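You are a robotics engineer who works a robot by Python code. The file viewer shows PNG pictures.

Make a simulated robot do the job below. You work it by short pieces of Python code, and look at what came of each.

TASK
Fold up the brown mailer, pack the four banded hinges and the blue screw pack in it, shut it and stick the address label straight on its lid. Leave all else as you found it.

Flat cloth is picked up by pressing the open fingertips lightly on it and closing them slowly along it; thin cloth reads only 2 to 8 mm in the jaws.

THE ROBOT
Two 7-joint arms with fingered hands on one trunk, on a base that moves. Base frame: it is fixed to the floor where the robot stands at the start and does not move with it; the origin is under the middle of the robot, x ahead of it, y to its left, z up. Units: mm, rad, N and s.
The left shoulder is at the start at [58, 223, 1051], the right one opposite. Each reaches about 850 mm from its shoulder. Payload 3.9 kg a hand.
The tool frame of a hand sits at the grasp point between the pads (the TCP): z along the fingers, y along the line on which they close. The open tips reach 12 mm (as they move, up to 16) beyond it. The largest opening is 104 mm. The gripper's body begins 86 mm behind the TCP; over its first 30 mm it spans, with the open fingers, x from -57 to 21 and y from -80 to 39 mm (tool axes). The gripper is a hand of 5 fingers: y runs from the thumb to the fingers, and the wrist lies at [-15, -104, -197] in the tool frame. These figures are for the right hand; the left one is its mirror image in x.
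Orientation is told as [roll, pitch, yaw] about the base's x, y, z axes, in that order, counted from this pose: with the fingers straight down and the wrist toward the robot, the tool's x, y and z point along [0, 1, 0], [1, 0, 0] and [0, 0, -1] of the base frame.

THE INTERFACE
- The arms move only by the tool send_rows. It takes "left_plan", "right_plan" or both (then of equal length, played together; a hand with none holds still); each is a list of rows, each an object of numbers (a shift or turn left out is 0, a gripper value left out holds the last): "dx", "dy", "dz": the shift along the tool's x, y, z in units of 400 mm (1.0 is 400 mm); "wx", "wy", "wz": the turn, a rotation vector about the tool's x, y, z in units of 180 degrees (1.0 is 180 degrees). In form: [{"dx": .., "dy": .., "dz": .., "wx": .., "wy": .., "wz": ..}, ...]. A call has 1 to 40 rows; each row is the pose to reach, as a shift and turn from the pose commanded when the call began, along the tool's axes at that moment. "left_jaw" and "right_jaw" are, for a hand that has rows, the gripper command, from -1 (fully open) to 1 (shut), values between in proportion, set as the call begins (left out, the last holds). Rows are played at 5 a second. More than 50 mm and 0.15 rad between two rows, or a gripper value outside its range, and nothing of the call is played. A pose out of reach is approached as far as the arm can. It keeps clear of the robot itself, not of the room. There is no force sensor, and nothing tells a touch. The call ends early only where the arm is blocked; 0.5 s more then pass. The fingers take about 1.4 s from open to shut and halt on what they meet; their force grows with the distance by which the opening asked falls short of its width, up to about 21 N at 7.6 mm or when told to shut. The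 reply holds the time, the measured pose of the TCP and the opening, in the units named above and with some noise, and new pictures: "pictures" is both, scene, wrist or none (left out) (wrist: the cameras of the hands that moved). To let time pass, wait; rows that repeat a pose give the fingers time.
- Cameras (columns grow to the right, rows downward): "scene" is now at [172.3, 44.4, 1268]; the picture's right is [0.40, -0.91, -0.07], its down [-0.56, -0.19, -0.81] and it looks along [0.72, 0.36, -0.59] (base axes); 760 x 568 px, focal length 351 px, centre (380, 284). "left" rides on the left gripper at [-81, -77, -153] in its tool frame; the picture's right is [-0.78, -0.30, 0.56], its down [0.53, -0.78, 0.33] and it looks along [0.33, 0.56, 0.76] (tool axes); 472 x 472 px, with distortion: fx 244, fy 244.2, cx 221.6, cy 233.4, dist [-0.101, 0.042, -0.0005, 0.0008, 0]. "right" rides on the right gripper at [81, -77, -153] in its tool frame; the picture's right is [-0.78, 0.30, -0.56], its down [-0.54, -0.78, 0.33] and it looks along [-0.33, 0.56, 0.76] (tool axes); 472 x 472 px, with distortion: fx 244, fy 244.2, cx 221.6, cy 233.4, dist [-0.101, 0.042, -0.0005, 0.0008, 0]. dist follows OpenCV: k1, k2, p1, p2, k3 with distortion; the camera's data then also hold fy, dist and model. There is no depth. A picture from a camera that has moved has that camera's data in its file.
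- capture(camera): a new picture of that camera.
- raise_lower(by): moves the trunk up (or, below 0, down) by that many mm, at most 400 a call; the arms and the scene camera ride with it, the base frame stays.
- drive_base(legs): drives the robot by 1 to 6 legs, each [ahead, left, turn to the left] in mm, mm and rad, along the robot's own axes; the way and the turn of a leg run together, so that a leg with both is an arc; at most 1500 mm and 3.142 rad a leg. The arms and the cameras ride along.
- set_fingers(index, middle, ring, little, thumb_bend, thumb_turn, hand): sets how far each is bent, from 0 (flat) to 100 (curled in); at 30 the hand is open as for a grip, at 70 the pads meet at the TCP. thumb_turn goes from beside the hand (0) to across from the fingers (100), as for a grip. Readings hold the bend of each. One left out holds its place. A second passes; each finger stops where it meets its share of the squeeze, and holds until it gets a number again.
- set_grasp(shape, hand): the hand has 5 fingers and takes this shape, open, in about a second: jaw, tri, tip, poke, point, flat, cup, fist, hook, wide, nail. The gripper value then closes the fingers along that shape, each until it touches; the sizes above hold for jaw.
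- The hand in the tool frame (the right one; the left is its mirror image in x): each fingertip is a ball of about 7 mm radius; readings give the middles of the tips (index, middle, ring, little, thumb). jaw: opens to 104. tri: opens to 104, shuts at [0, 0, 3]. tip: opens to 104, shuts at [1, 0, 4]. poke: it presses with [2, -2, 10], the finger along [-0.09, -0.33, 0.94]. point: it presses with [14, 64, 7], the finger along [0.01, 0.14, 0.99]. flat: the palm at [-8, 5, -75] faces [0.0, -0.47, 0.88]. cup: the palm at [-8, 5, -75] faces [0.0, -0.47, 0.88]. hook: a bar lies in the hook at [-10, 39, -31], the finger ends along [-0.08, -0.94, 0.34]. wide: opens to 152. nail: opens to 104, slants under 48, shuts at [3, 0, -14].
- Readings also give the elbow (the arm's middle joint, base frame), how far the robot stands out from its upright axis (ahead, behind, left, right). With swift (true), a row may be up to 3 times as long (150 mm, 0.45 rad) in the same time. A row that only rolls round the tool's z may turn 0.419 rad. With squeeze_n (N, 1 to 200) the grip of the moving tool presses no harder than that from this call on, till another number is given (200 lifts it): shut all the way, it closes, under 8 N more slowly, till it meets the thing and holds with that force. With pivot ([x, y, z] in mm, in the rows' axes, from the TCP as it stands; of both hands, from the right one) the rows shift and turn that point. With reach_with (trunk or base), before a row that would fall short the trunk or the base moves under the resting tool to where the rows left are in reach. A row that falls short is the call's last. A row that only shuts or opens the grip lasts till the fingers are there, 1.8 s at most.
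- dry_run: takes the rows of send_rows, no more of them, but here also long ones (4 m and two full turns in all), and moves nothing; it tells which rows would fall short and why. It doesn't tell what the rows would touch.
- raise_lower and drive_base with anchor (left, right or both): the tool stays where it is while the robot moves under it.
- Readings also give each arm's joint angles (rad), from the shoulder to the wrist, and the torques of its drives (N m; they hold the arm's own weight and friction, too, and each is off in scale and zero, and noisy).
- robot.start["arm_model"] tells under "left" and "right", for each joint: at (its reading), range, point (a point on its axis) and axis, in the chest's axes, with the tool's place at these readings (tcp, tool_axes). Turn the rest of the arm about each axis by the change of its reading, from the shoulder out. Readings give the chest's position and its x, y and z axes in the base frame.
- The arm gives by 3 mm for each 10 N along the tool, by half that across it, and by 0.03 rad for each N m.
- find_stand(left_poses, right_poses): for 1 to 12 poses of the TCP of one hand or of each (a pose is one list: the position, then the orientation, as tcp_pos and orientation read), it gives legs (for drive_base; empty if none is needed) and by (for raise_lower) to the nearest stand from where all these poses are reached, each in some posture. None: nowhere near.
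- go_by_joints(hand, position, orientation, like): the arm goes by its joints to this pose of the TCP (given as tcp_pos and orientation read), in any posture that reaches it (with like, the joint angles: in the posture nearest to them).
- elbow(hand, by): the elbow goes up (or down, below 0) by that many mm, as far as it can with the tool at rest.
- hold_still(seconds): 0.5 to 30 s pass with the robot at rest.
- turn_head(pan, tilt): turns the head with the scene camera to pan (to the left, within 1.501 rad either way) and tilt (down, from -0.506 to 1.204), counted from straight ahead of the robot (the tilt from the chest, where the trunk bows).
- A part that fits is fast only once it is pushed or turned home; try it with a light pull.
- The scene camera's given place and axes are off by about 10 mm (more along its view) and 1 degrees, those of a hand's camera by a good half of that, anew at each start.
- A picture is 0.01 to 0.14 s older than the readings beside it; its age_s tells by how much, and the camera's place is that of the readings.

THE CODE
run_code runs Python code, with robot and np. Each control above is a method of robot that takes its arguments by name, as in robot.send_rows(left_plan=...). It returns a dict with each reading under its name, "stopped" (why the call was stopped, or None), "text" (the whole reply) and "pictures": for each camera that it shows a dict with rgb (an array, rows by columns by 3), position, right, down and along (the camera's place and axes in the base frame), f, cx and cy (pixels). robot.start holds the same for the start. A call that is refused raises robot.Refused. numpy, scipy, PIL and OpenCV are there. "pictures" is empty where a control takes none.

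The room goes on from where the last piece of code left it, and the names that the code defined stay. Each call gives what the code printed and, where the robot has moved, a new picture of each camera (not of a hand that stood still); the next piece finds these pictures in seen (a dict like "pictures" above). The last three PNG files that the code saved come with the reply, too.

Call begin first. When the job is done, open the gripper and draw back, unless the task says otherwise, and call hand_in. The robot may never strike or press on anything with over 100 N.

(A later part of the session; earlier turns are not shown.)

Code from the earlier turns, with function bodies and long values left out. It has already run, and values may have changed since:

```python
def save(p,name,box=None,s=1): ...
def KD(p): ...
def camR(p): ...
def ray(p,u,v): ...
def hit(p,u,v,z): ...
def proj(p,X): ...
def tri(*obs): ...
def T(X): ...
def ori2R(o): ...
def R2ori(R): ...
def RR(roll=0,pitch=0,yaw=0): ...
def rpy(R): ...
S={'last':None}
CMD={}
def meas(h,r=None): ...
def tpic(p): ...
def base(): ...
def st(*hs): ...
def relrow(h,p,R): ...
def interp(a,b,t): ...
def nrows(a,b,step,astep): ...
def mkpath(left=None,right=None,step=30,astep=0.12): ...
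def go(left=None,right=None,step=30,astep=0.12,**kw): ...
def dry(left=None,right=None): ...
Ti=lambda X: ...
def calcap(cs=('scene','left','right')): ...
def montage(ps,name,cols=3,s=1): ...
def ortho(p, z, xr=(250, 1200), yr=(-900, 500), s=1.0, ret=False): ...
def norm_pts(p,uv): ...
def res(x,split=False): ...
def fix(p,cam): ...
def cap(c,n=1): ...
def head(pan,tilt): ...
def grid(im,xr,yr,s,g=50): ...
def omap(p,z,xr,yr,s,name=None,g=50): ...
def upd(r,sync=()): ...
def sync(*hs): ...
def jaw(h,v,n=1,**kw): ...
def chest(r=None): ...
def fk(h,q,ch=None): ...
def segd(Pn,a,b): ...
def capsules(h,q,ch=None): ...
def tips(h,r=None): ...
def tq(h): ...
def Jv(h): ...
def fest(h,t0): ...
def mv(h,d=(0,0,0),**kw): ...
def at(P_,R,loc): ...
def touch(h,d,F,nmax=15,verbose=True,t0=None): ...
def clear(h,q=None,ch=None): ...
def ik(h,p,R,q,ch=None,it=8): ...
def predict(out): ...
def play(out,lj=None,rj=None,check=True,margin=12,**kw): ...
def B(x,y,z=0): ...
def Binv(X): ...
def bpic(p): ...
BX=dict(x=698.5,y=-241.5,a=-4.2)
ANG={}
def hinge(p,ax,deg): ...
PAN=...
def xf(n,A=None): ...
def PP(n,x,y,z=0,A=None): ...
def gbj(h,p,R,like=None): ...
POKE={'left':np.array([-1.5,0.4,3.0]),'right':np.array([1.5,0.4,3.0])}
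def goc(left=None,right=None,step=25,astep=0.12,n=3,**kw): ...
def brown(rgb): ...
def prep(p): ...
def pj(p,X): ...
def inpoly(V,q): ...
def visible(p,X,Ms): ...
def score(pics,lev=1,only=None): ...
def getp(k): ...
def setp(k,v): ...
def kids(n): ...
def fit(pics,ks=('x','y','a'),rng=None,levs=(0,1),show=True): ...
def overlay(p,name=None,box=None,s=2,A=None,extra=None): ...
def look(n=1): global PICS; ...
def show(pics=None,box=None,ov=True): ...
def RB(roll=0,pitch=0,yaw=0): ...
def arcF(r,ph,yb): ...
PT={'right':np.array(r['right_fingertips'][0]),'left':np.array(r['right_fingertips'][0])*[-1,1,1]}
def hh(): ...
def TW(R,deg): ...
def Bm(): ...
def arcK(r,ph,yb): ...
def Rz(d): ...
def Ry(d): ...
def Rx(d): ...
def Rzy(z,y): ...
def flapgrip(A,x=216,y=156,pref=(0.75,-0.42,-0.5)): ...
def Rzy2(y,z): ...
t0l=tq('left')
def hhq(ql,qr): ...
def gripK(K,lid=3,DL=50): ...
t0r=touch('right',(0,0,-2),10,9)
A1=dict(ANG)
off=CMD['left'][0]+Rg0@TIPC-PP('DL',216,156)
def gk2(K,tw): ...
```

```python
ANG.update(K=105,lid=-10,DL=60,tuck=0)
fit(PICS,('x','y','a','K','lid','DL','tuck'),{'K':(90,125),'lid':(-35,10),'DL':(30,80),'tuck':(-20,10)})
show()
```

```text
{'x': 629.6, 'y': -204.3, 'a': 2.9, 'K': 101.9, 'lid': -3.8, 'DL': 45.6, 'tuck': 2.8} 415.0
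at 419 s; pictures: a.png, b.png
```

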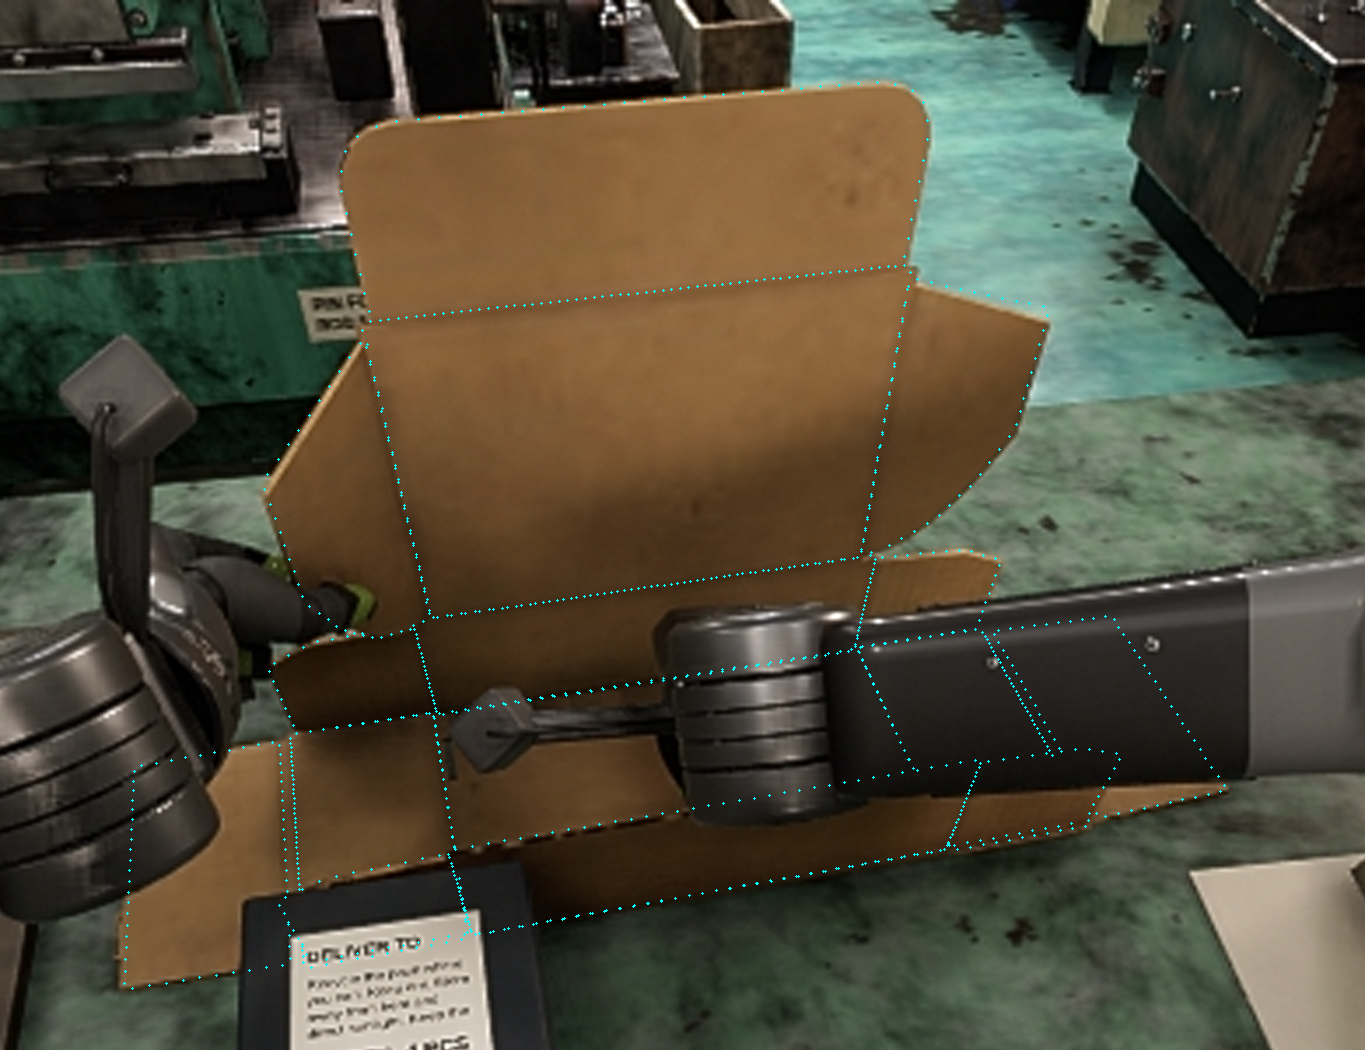

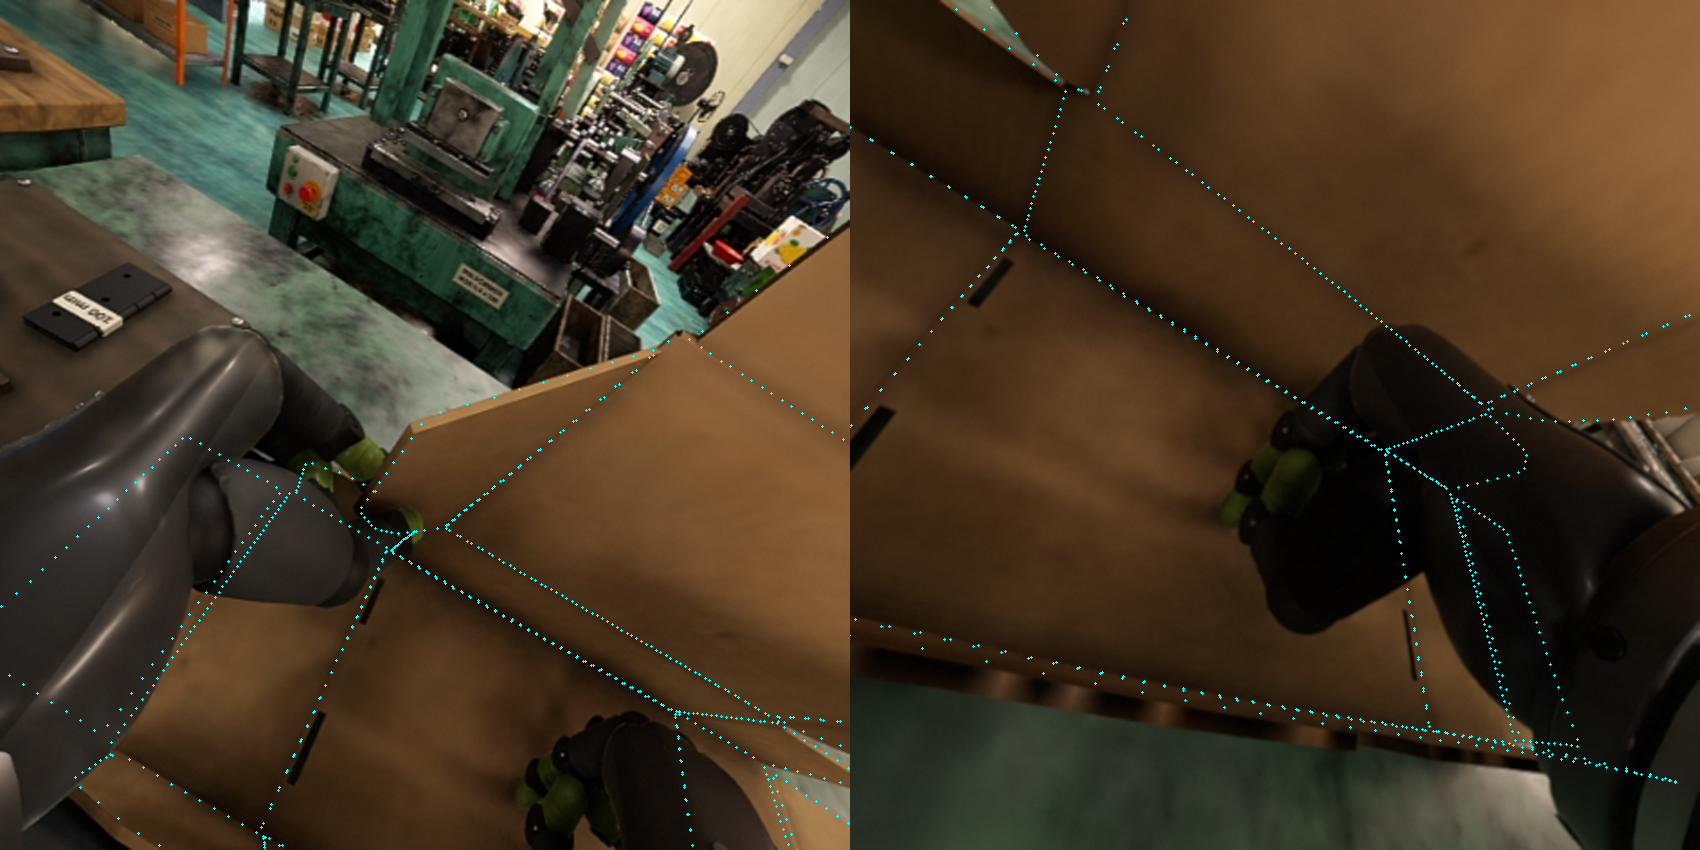

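```python
print(off,A1)
for K_,tw in [(95,-2),(90,-4)]:
    go(left=gk2(K_,tw),check=False)
    print(K_,meas('left')[0].round(1),(meas('left')[0]-CMD['left'][0]).round(1),fest('left',t0l).round(1),clear('left').round(),round(hh()))
print(jaw('left',0.0,3))
look();ANG.update(K=90)
fit(PICS,('x','y','a','K','lid','DL','tuck'),{'K':(70,105),'lid':(-20,10),'DL':(30,70)})
show();print(PAN['DL'][3],PAN['eFL'][3],PAN['IL'][3],PAN['SL'][3],PAN['tuck'][3])
```

```text
[-2.735 -0.278 -1.96 ] {'F': 79.54654177449531, 'K': 102.07222306631787, 'lid': 1.1289944525391942, 'DL': 46.637618380441}
95 [656.1 -55.7 930.6] [-1.1  0.7  1.9] [-2.4  2.4 -4. ] [386  58  79] 42
90 [668.2 -55.3 933.7] [-0.5  0.4  1.9] [-2.9  2.6 -3.6] [392  59  77] 45
52.4
{'x': 635.8, 'y': -209.3, 'a': 1.0, 'K': 95.2, 'lid': -7.1, 'DL': 40.9, 'tuck': 4.7} 411.3
[(161, 114), (163, 126), (178, 152), (200, 170), (228, 184), (291, 184), (312, 114)] [(-84, 123), (-84, 196), (-88, 199.5), (-143, 199.5), (-154, 175), (-157, 123)] [(-79, 209.5), (-76, 286), (76, 286), (79, 209.5)] [(-83, 125), (-83, 203.5), (83, 203.5), (83, 125)] [(318, -110), (372, -110), (385, -104), (390, -90), (390, 90), (385, 104), (372, 110), (318, 110)]
at 424 s; pictures: scene, left, a.png, b.png
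```

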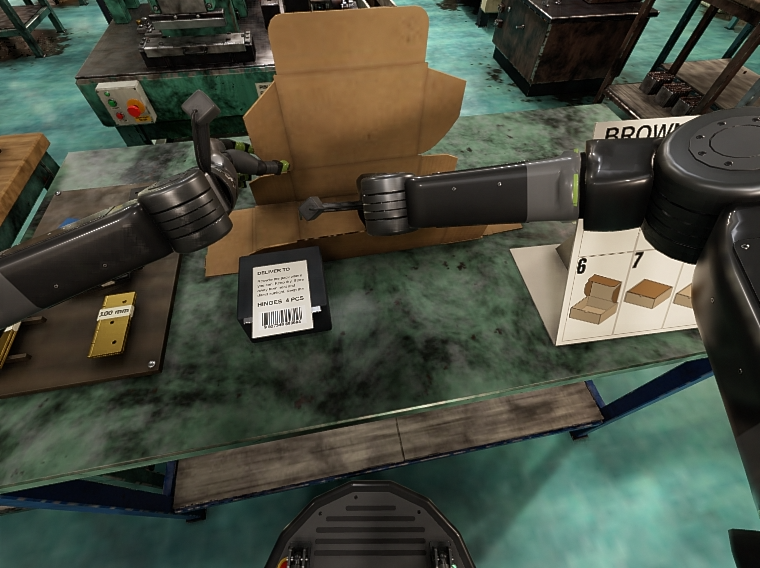

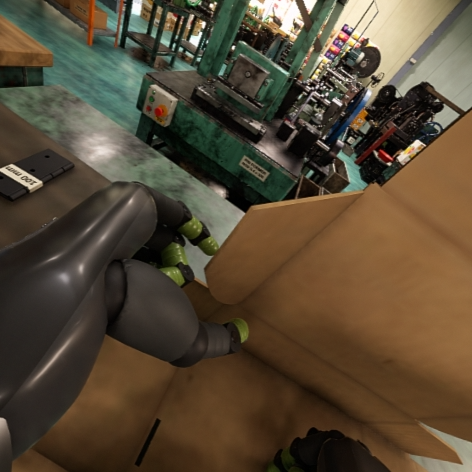

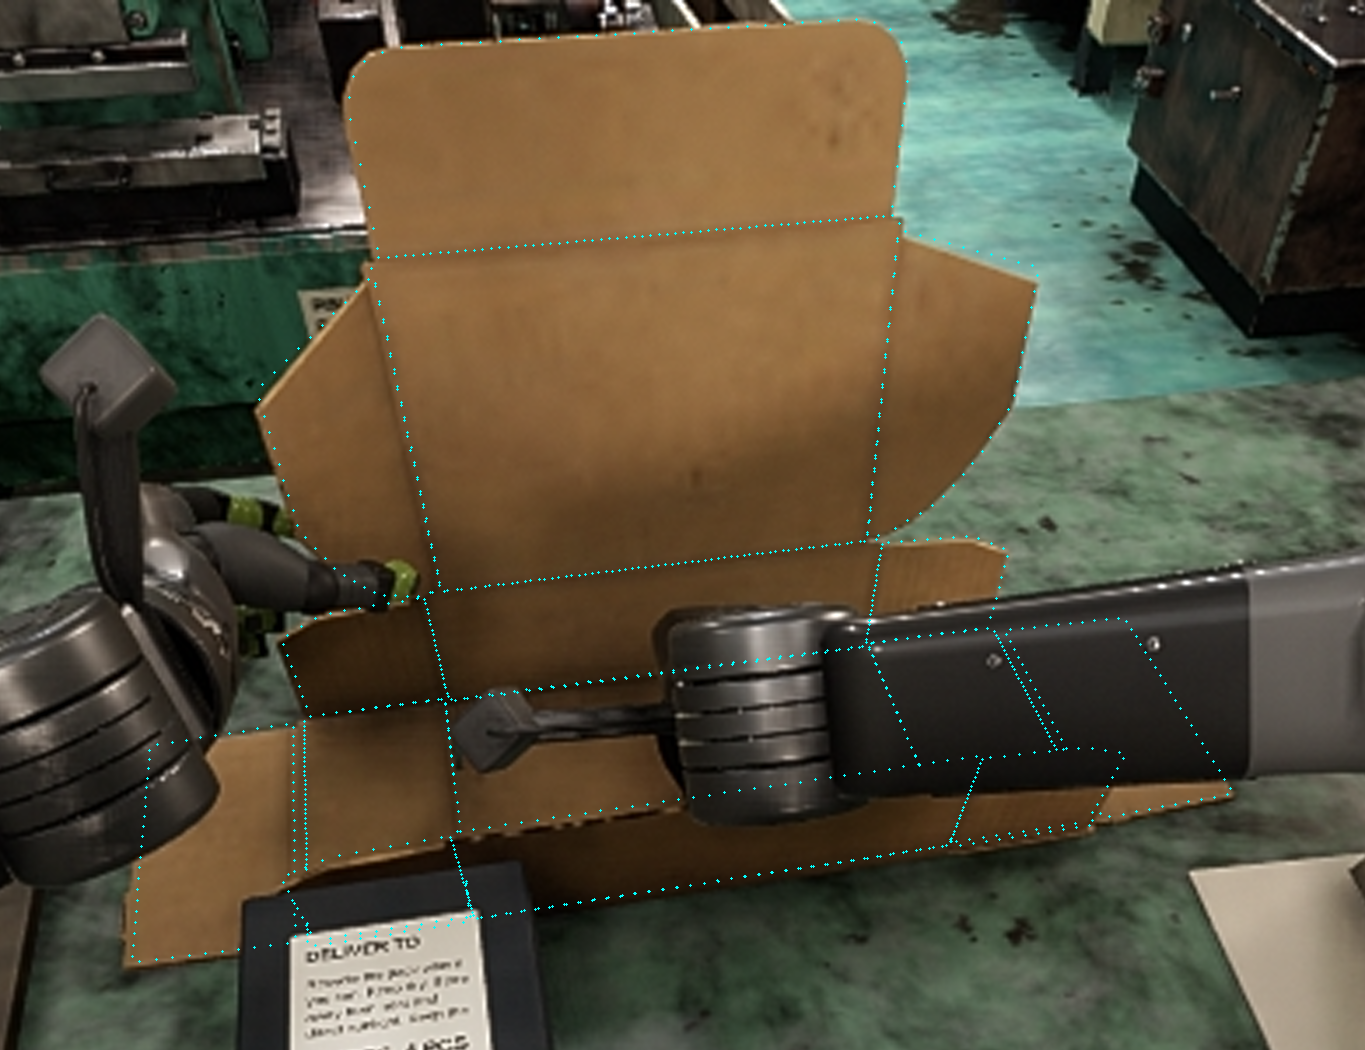

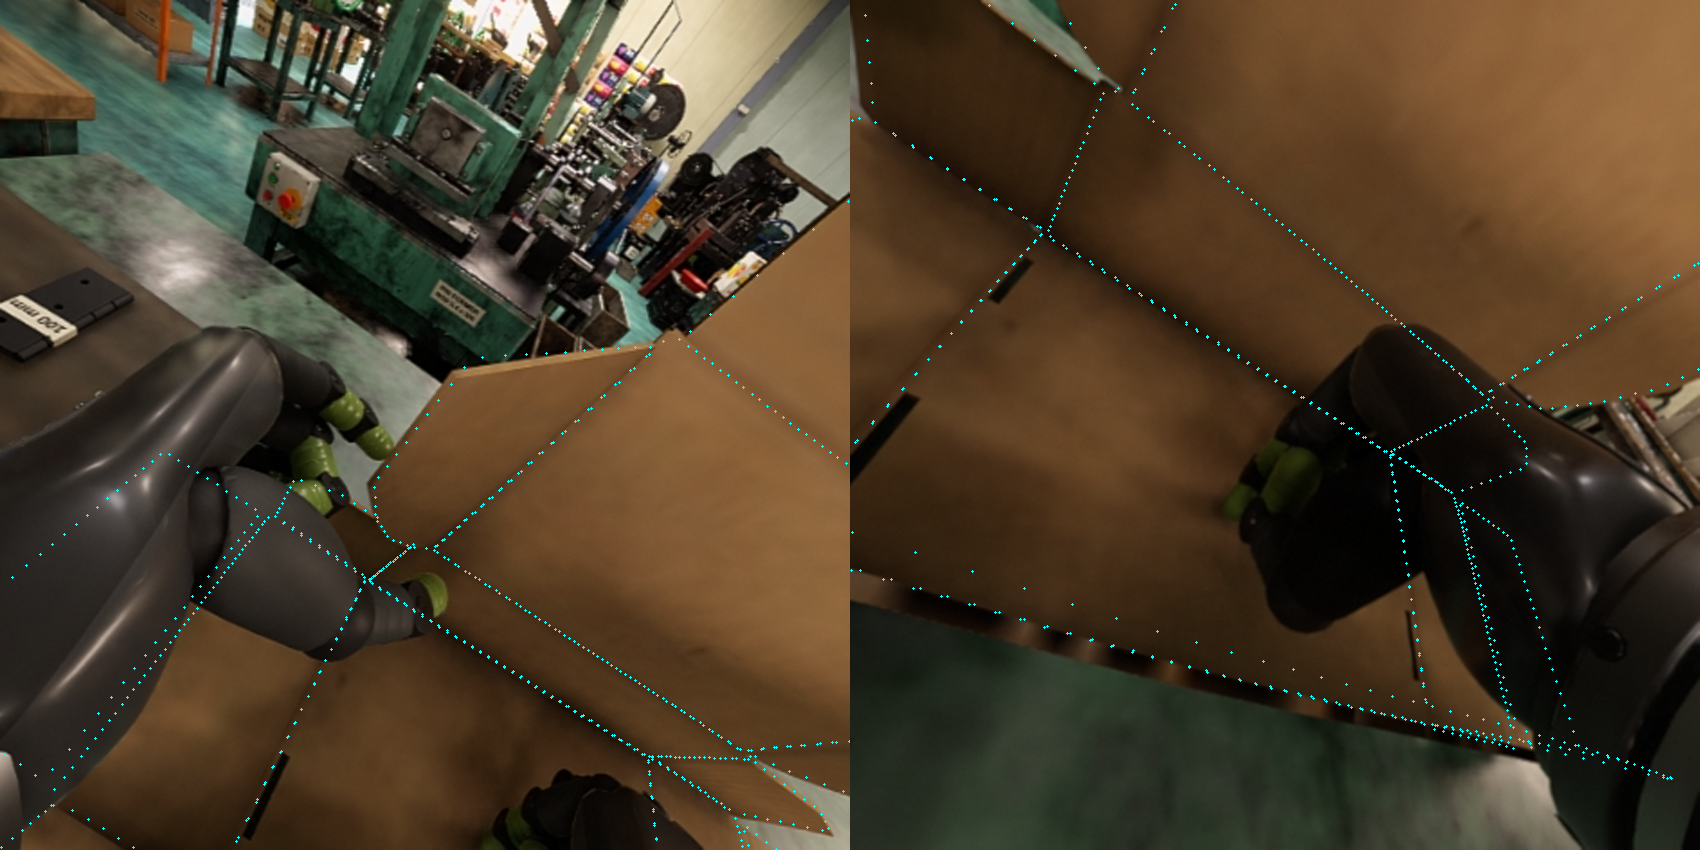

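```python
p,R=CMD['left']
print(tips('left').round(),R.round(2))
goc(left=[(p-R[:,2]*30+[0,0,5],None),(p-R[:,2]*70+[-10,0,15],None)],n=2)
st('left');print(clear('left'),hh())
look()
fit(PICS,('x','y','a','K','lid','DL','tuck','F'),{'K':(80,105),'lid':(-20,10),'DL':(30,70)})
show()
```

```text
[[695. -37. 931.]
 [635. -25. 947.]
 [623. -17. 936.]
 [614.  -9. 930.]
 [644. -82. 933.]] [[-0.31  0.74  0.59]
 [ 0.33  0.67 -0.66]
 [-0.89 -0.01 -0.45]]
left: p=[616.   -9.3 980. ] rpy=[-63.    0.8  42.1] err=[-1.1  0.   1.4] rot=[ 0.   0.1 -0.1] w=52.4 elbow=[ 325.  343. 1010.]
    q [1.316, 1.016, -1.175, 2.21, 0.326, -1.292, 2.548] bend [50.0, 93.0, 95.0, 96.0, 49.0, 100.0]
  t 426.2 base (array([ 10.801, -98.08 ]), -0.19499999999999995) chest [  22.  -99. 1080.] [-197.0, 194.0]
[437  95 116] 107
{'x': 636.0, 'y': -208.0, 'a': 1.1, 'K': 95.3, 'lid': -4.2, 'DL': 40.6, 'tuck': -4.5, 'F': 76.8} 474.5
at 426 s; pictures: scene, left, a.png, b.png
```

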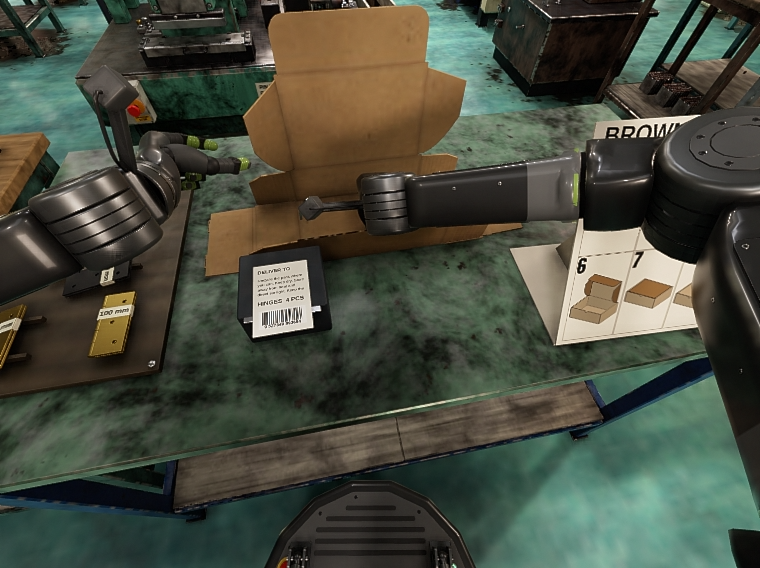

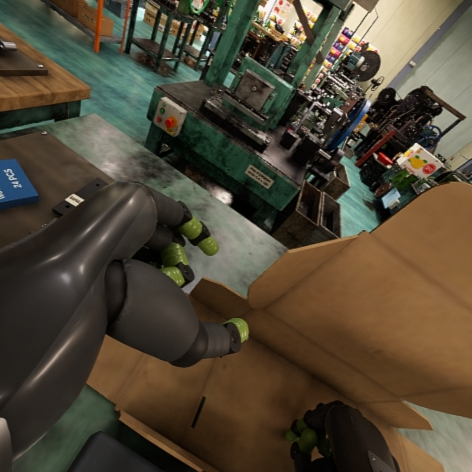

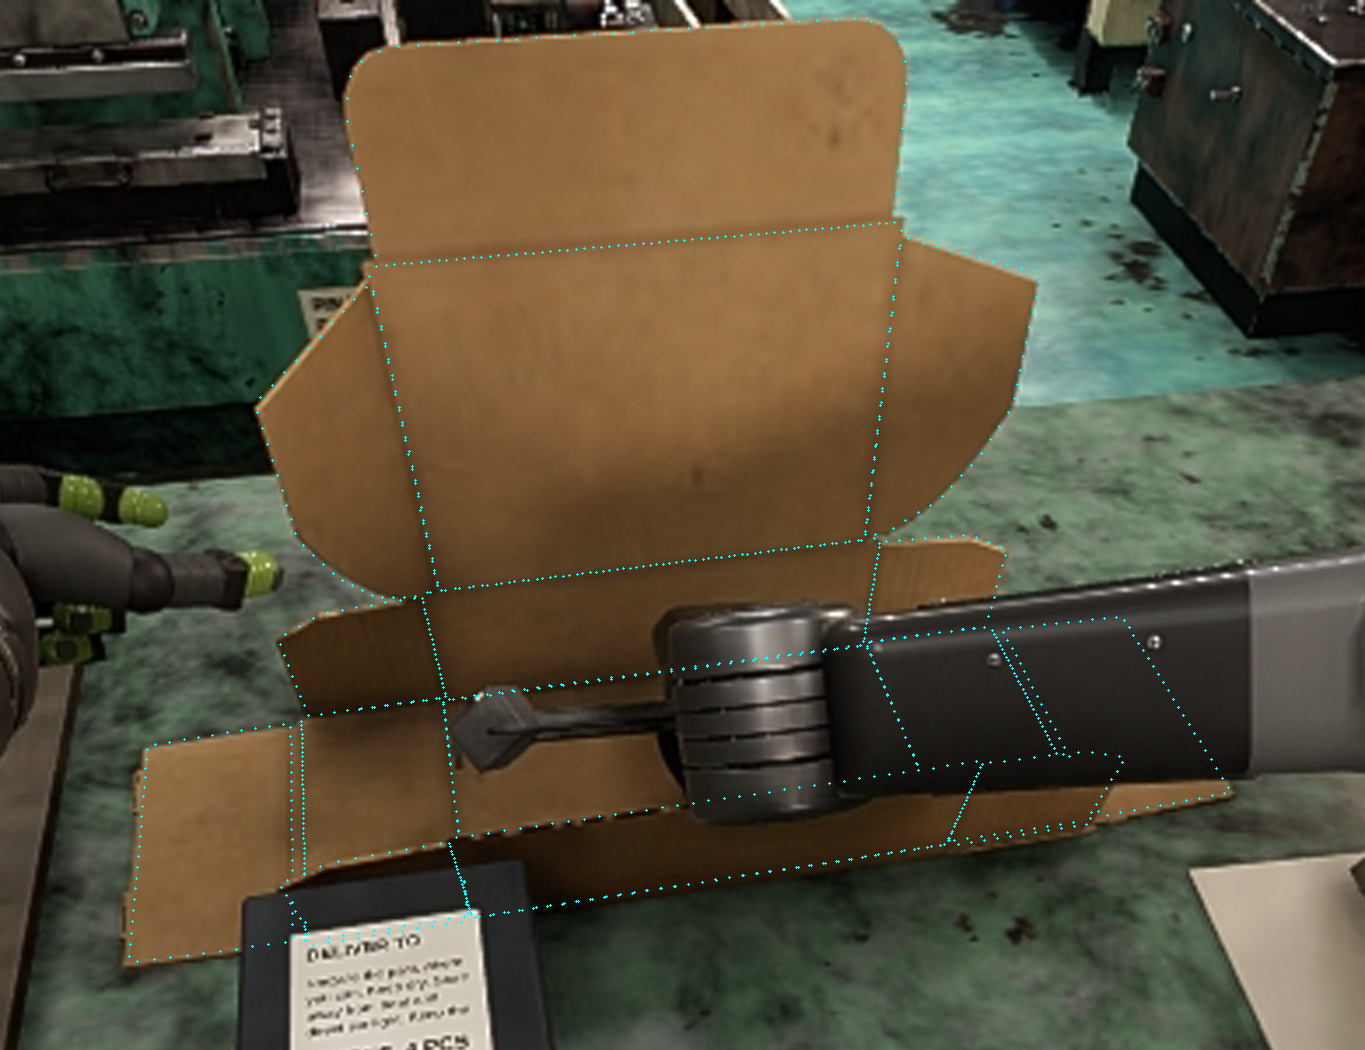

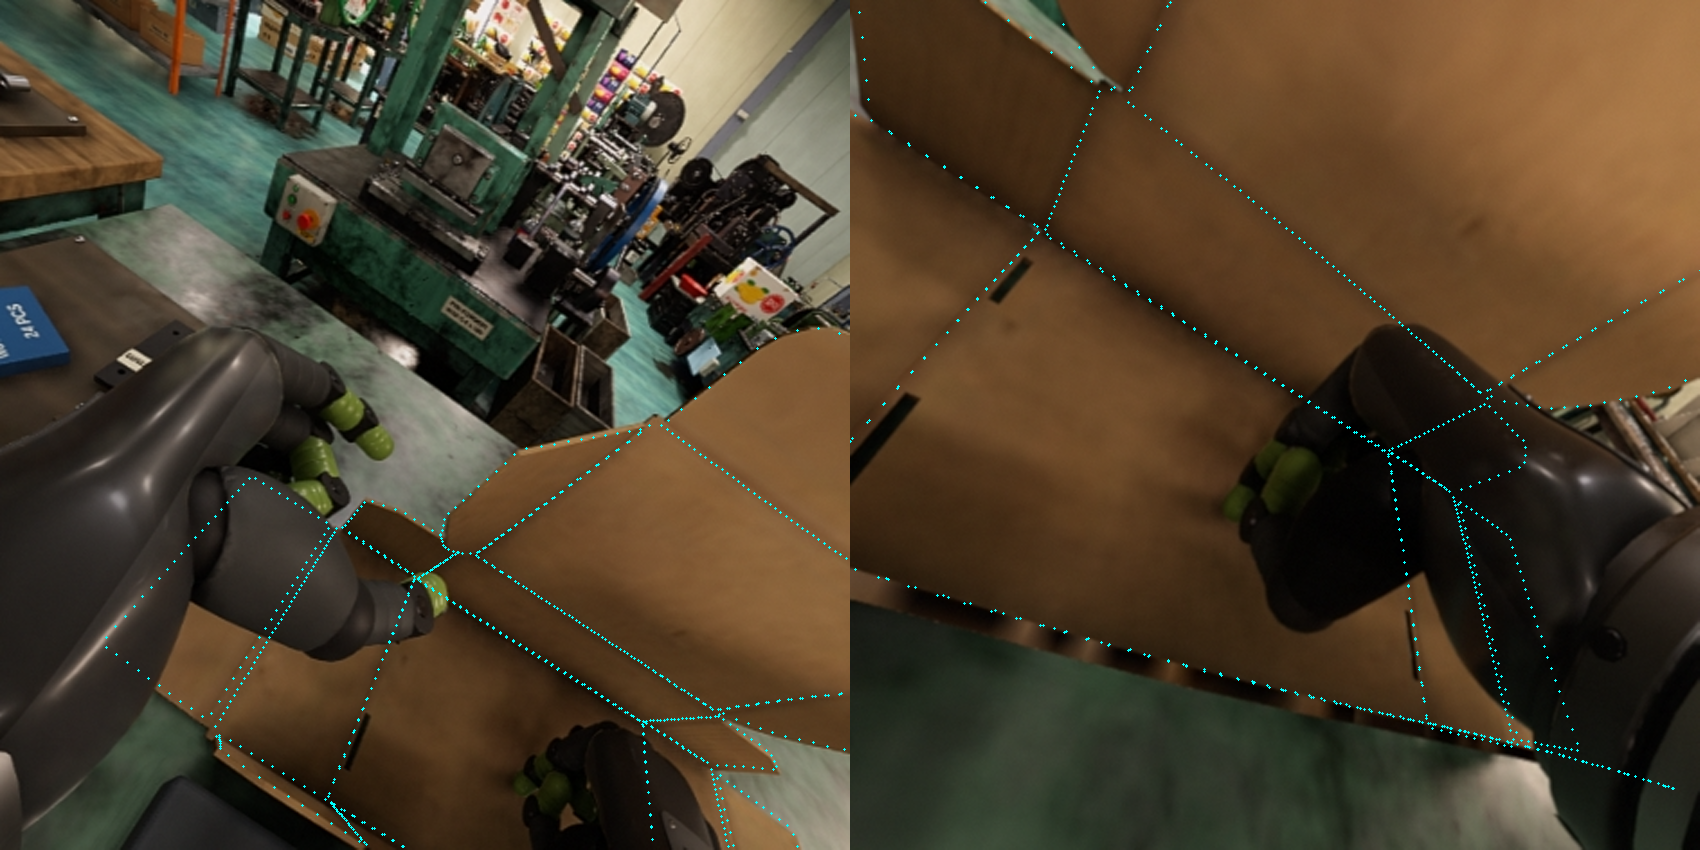

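```python
Rp=RB(0,-35,-30)
pre=at(B(0,200,190),Rp,PT['left'])
p,R=CMD['left']
path=[(p+[-20,50,20],None),(pre[0]+[-10,40,10],Rp),pre]
out=mkpath(left=path);print(predict(out),len(out['left']))
print(dry(left=path))
```

```text
{'left': array([450, 111, 126])} 17
every row is in reach
left fingertips at the last pose, as now bent (base frame): [[445.0, 431.0, 970.0], [385.0, 425.0, 990.0], [375.0, 439.0, 995.0], [367.0, 448.0, 1000.0], [392.0, 418.0, 932.0]]
{'stopped': None, 'text': 'every row is in reach\nleft fingertips at the last pose, as now bent (base frame): [[445.0, 431.0, 970.0], [385.0, 425.0, 990.0], [375.0, 439.0, 995.0], [367.0, 448.0, 1000.0], [392.0, 418.0, 932.0]]', 'every row is in reach': '', 'left fingertips at the last pose, as now bent (base frame)': [[445.0, 431.0, 970.0], [385.0, 425.0, 990.0], [375.0, 439.0, 995.0], [367.0, 448.0, 1000.0], [392.0, 418.0, 932.0]], 'pictures': {}}
at 426 s; pictures: scene
```

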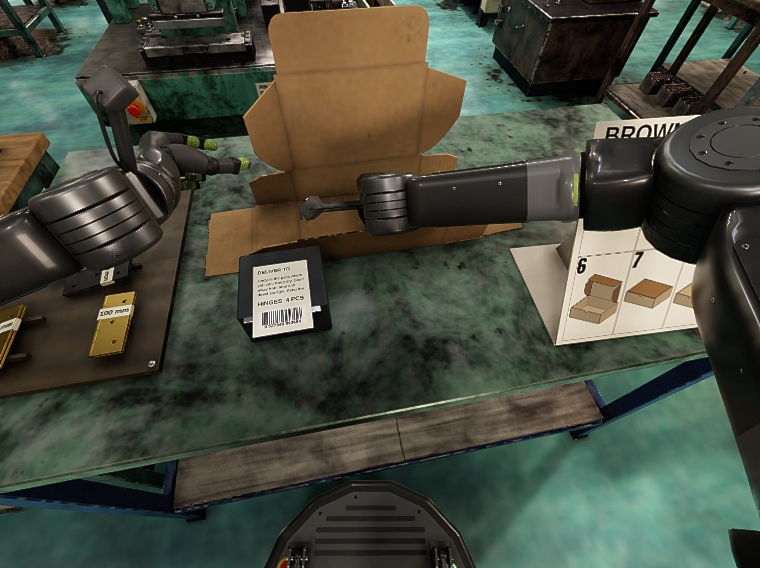

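```python
Rp=RB(0,-35,-22)
def dlpt(DL,x=245,y=168,zo=8.5,A=None): return PP('DL',x,y,zo,dict(A or ANG,DL=DL))
print([Binv(dlpt(d)).round() for d in (55,41,20,0,-20)])
pre=at(dlpt(60),Rp,PT['left'])
p,R=CMD['left']
path=[(p+[-20,50,20],None),(pre[0]+[-30,40,10],Rp)]
goc(left=path,n=6)
upd(robot.set_grasp(shape='point',hand='left'),('left',))
q,e=ik('left',*pre,S['last']['left_joint angles']);print(hhq(q,S['last']['right_joint angles']))
goc(left=pre);st('left')
t0l=tq('left');A2=dict(ANG)
for d in (40,25,10):
    go(left=at(dlpt(d,A=A2),Rp,PT['left']),step=12);print(d,fest('left',t0l).round(1),hh())
look();ANG['DL']=20
fit(PICS,('x','y','a','K','lid','DL'),{'K':(80,100),'lid':(-20,5),'DL':(0,45)})
show()
```

```text
[array([ 24., 138., 163.]), array([ 31., 149., 163.]), array([ 46., 162., 164.]), array([ 64., 168., 164.]), array([ 83., 168., 164.])]
39
left: p=[611.7 -41.3 926.1] rpy=[  0.1 -35.  -21.1] err=[-0.7  1.5 -0.2] rot=[ 0.  -0.  -0.2] w=0.1 elbow=[ 341.  328. 1031.]
    q [1.463, 0.984, -1.447, 2.135, 0.222, -0.998, 1.353] bend [29.0, 100.0, 100.0, 100.0, 98.0, 87.0]
  t 433.5 base (array([ 10.728, -98.012]), -0.19299999999999995) chest [  21. -100. 1081.] [-197.0, 194.0]
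40 [ 2.  -0.1 -0.1] 43
25 [ 1.9 -0.8 -0.5] 46
10 [ 0.9 -0.4 -0.1] 47
{'x': 639.5, 'y': -206.2, 'a': 1.0, 'K': 86.3, 'lid': -5.7, 'DL': 40.4} 461.2
at 436 s; pictures: scene, left, a.png, b.png
```

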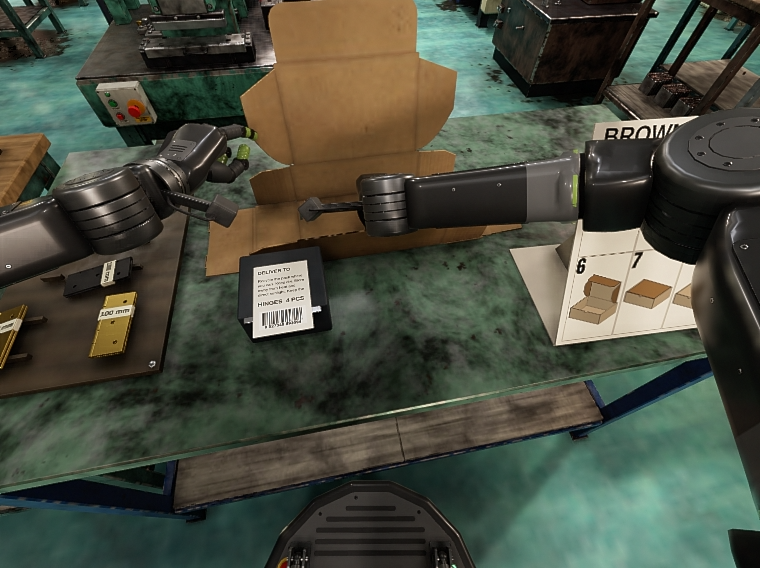

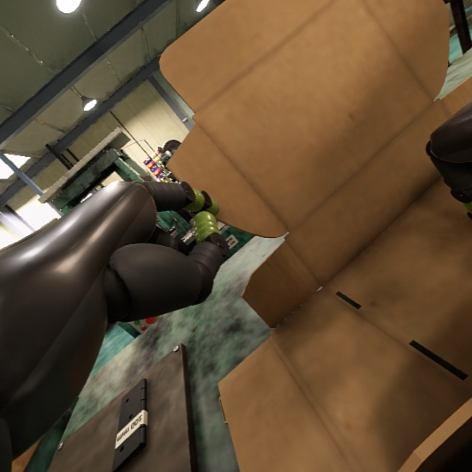

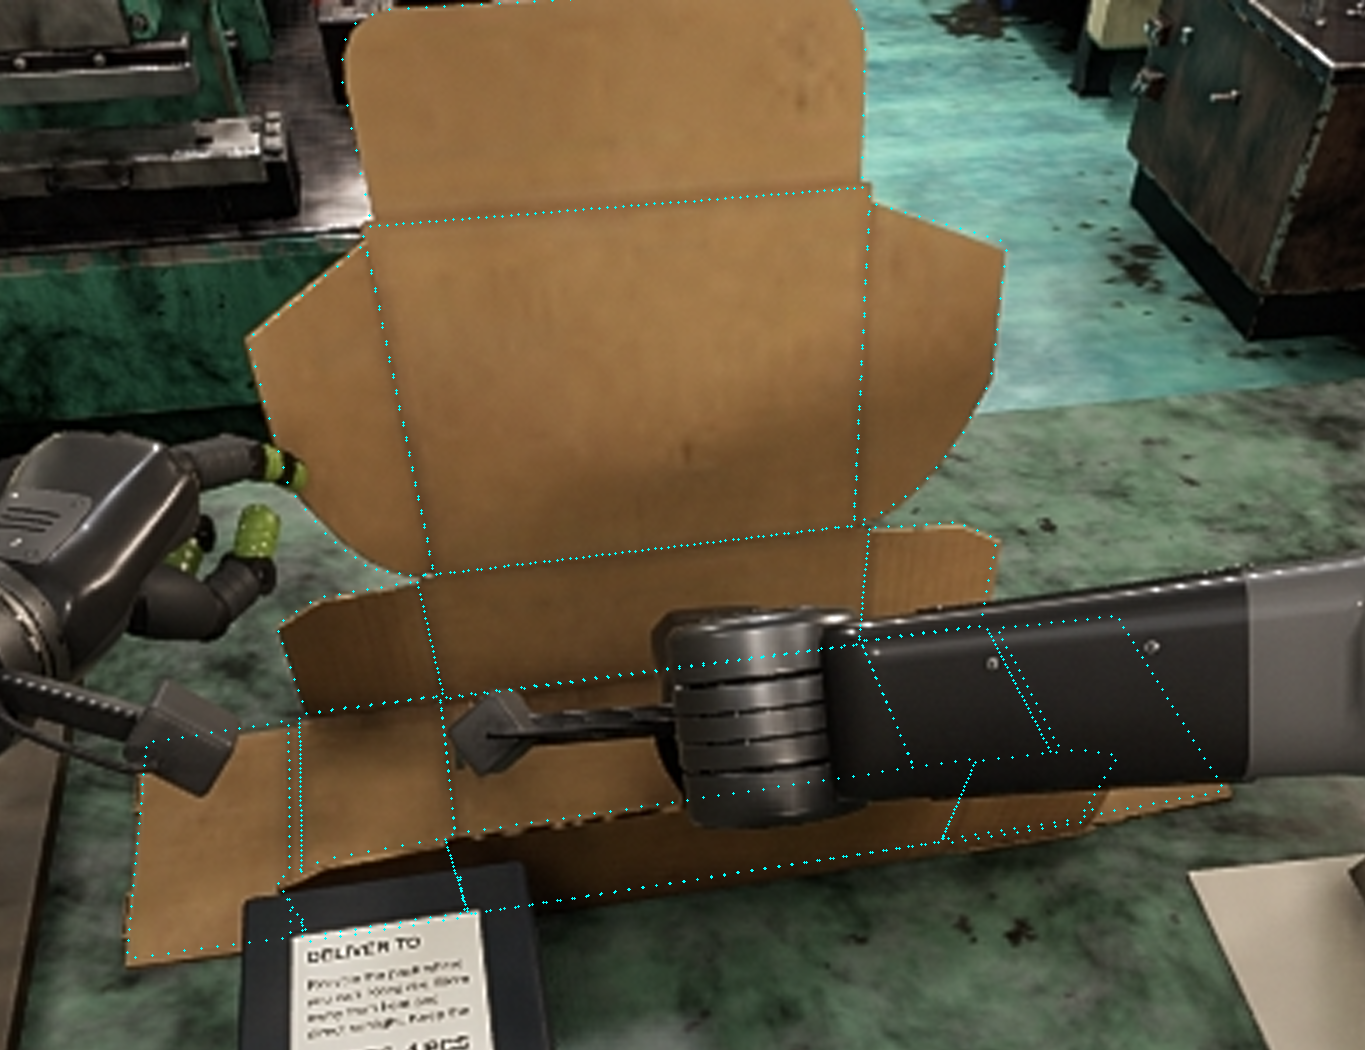

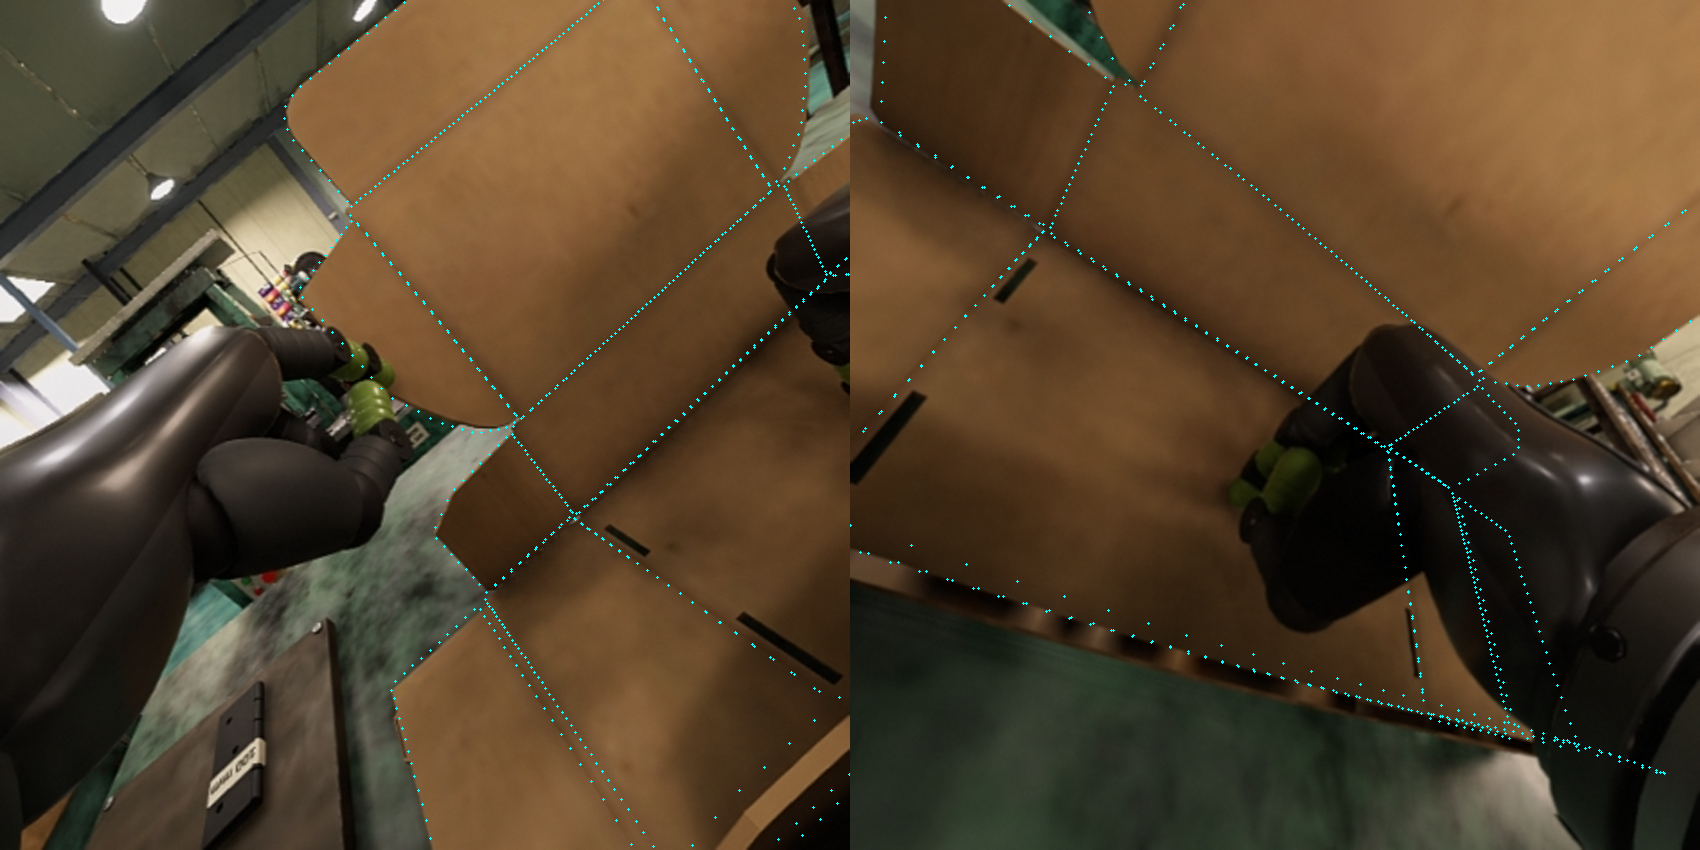

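```python
go(left=at(dlpt(60,A=A2)+[-10,15,0],Rp,PT['left']),step=15)
look()
fit(PICS,('x','y','a','K','lid','DL','F'),{'K':(80,100),'lid':(-20,5),'DL':(0,45)})
print(fest('right',t0r));st()
for k in PAN: print(k,PAN[k][:3])
```

```text
{'x': 639.8, 'y': -206.3, 'a': 1.0, 'K': 85.5, 'lid': -4.8, 'DL': 39.7, 'F': 74.9} 469.3
[-5.025  0.24  11.275]
left: p=[605.9 -24.  925.7] rpy=[  0.2 -35.2 -21.1] err=[-0.2  2.1 -0.6] rot=[ 0.1 -0.2 -0.1] w=0.1 elbow=[ 324.  349. 1033.]
    q [1.45, 1.047, -1.443, 2.164, 0.22, -0.965, 1.353] bend [29.0, 100.0, 100.0, 100.0, 98.0, 87.0]
right: p=[ 622.9 -212.2  811.4] rpy=[  0.3 -13.2  -5. ] err=[0.  0.9 5.1] rot=[ 0.3 -0.3  0.2] w=0.0 elbow=[ 319. -454. 1096.]
    q [1.787, 0.253, -1.986, 1.543, 0.689, -1.002, 1.634] bend [71.0, 93.0, 95.0, 96.0, 100.0, 100.0]
  t 437.0 base (array([ 10.801, -98.08 ]), -0.19499999999999995) chest [  21. -100. 1082.] [-197.0, 194.0]
base (None, None, None)
F ('base', (-81.5, 0), (0, 1, 0))
K ('base', (81.5, 0), (0, -1, 0))
lid ('K', (159.5, 0), (0, -1, 0))
tuck ('lid', (318, 0), (0, -1, 0))
eFL ('F', (0, 123), (1, 0, 0))
eKL ('K', (0, 123), (1, 0, 0))
SL ('base', (0, 125), (1, 0, 0))
TL ('SL', (0, 203.5), (1, 0, 0))
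IL ('TL', (0, 209.5), (1, 0, 0))
DL ('lid', (0, 114), (1, 0, 0))
eFR ('F', (0, -123), (-1, 0, 0))
eKR ('K', (0, -123), (-1, 0, 0))
SR ('base', (0, -125), (-1, 0, 0))
TR ('SR', (0, -203.5), (-1, 0, 0))
IR ('TR', (0, -209.5), (-1, 0, 0))
DR ('lid', (0, -114), (-1, 0, 0))
at 437 s; pictures: scene, left
```

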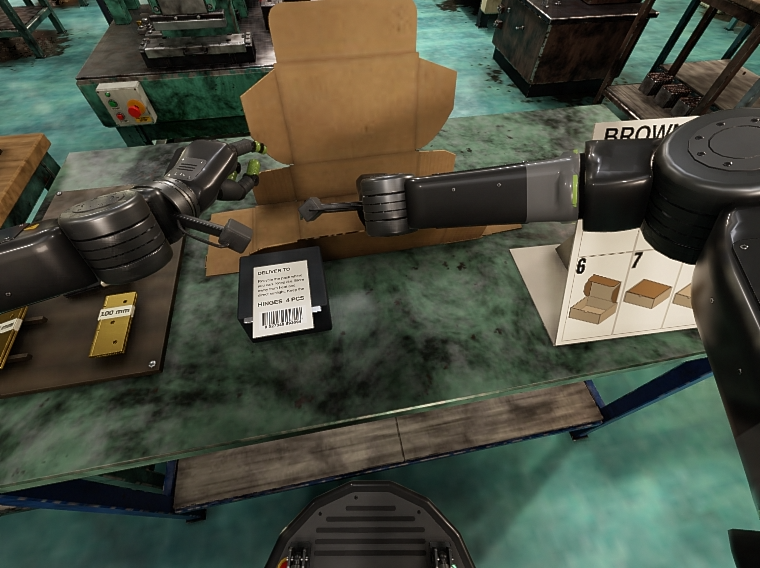

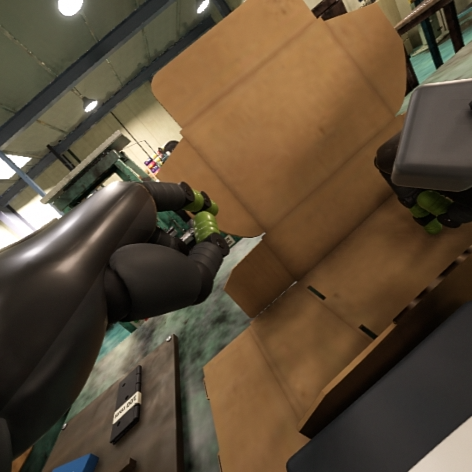

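```python
print(POKE,PT)
mv('right',(0,0,20));goc(right=(CMD['right'][0]+[-10,0,100],None))
upd(robot.set_grasp(shape='point',hand='right'),('right',))
Rf=RB(0,-22,0)
pre=at(arcF(66,50,-65)+[0,0,70],Rf,PT['right'])
print(pre[0],predict(mkpath(right=pre)))
goc(right=pre)
st('right');print(clear('right'),hh())
```

```text
{'left': array([-1.5,  0.4,  3. ]), 'right': array([1.5, 0.4, 3. ])} {'right': array([14.4, 63.2,  0.1]), 'left': array([-13.9,  61.9,   0.3])}
[ 458.702 -288.976  896.42 ] {'right': array([ 88, 129, 135])}
right: p=[ 458.5 -289.3  894.6] rpy=[  0.1 -22.1   0.7] err=[-0.2 -0.4 -1.8] rot=[ 0.1 -0.1 -0.3] w=0.0 elbow=[ 212. -583. 1144.]
    q [2.007, 0.766, -2.046, 2.382, 0.431, -1.23, 1.77] bend [29.0, 100.0, 100.0, 100.0, 98.0, 87.0]
  t 445.9 base (array([ 10.801, -98.08 ]), -0.19299999999999995) chest [  23. -102. 1080.] [-197.0, 194.0]
[ 94 137 134] 134
at 446 s; pictures: scene, right
```

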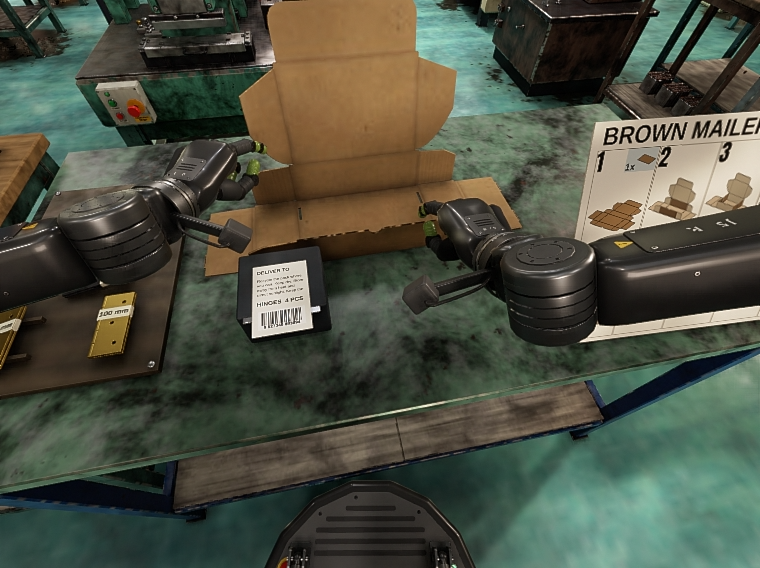

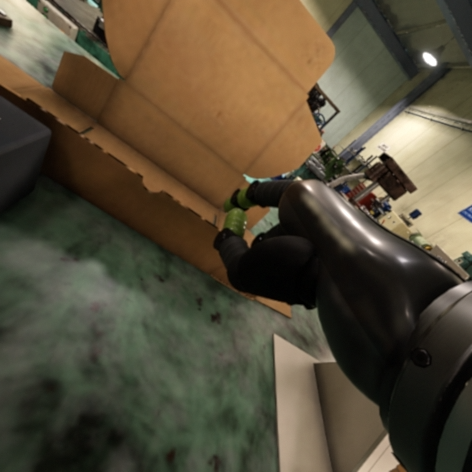

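```python
look();fit(PICS,('x','y','a','K','lid','F'))
goc(left=(CMD['left'][0]+[-30,0,30],None))
upd(robot.set_grasp(shape='poke',hand='left'),('left',))
Rh=RB(0,-3,-12)
goc(left=[at(B(-20,50,150),Rh,POKE['left']),at(B(18,45,95),Rh,POKE['left']),at(B(22,45,22),Rh,POKE['left'])],n=5)
st('left');print(clear('left'),hh(),tips('left').round())
look();show()
```

```text
{'x': 635.1, 'y': -205.9, 'a': 1.2, 'K': 84.6, 'lid': -5.0, 'F': 77.8} 535.2
left: p=[ 655.6 -159.9  821.4] rpy=[ -0.   -2.8 -11.1] err=[-0.3 -1.  -2. ] rot=[ 0.   0.2 -0.2] w=0.1 elbow=[ 424.  154. 1027.]
    q [1.539, 0.382, -1.506, 1.424, 0.789, -1.22, 1.155] bend [71.0, 93.0, 95.0, 96.0, 100.0, 100.0]
  t 453.7 base (array([ 10.801, -98.08 ]), -0.19499999999999995) chest [  23. -101. 1080.] [-197.0, 194.0]
[213  55  67] 76 [[ 655. -163.  818.]
 [ 651. -150.  868.]
 [ 652. -134.  877.]
 [ 651. -121.  883.]
 [ 649. -165.  862.]]
at 454 s; pictures: scene, left, a.png, b.png
```

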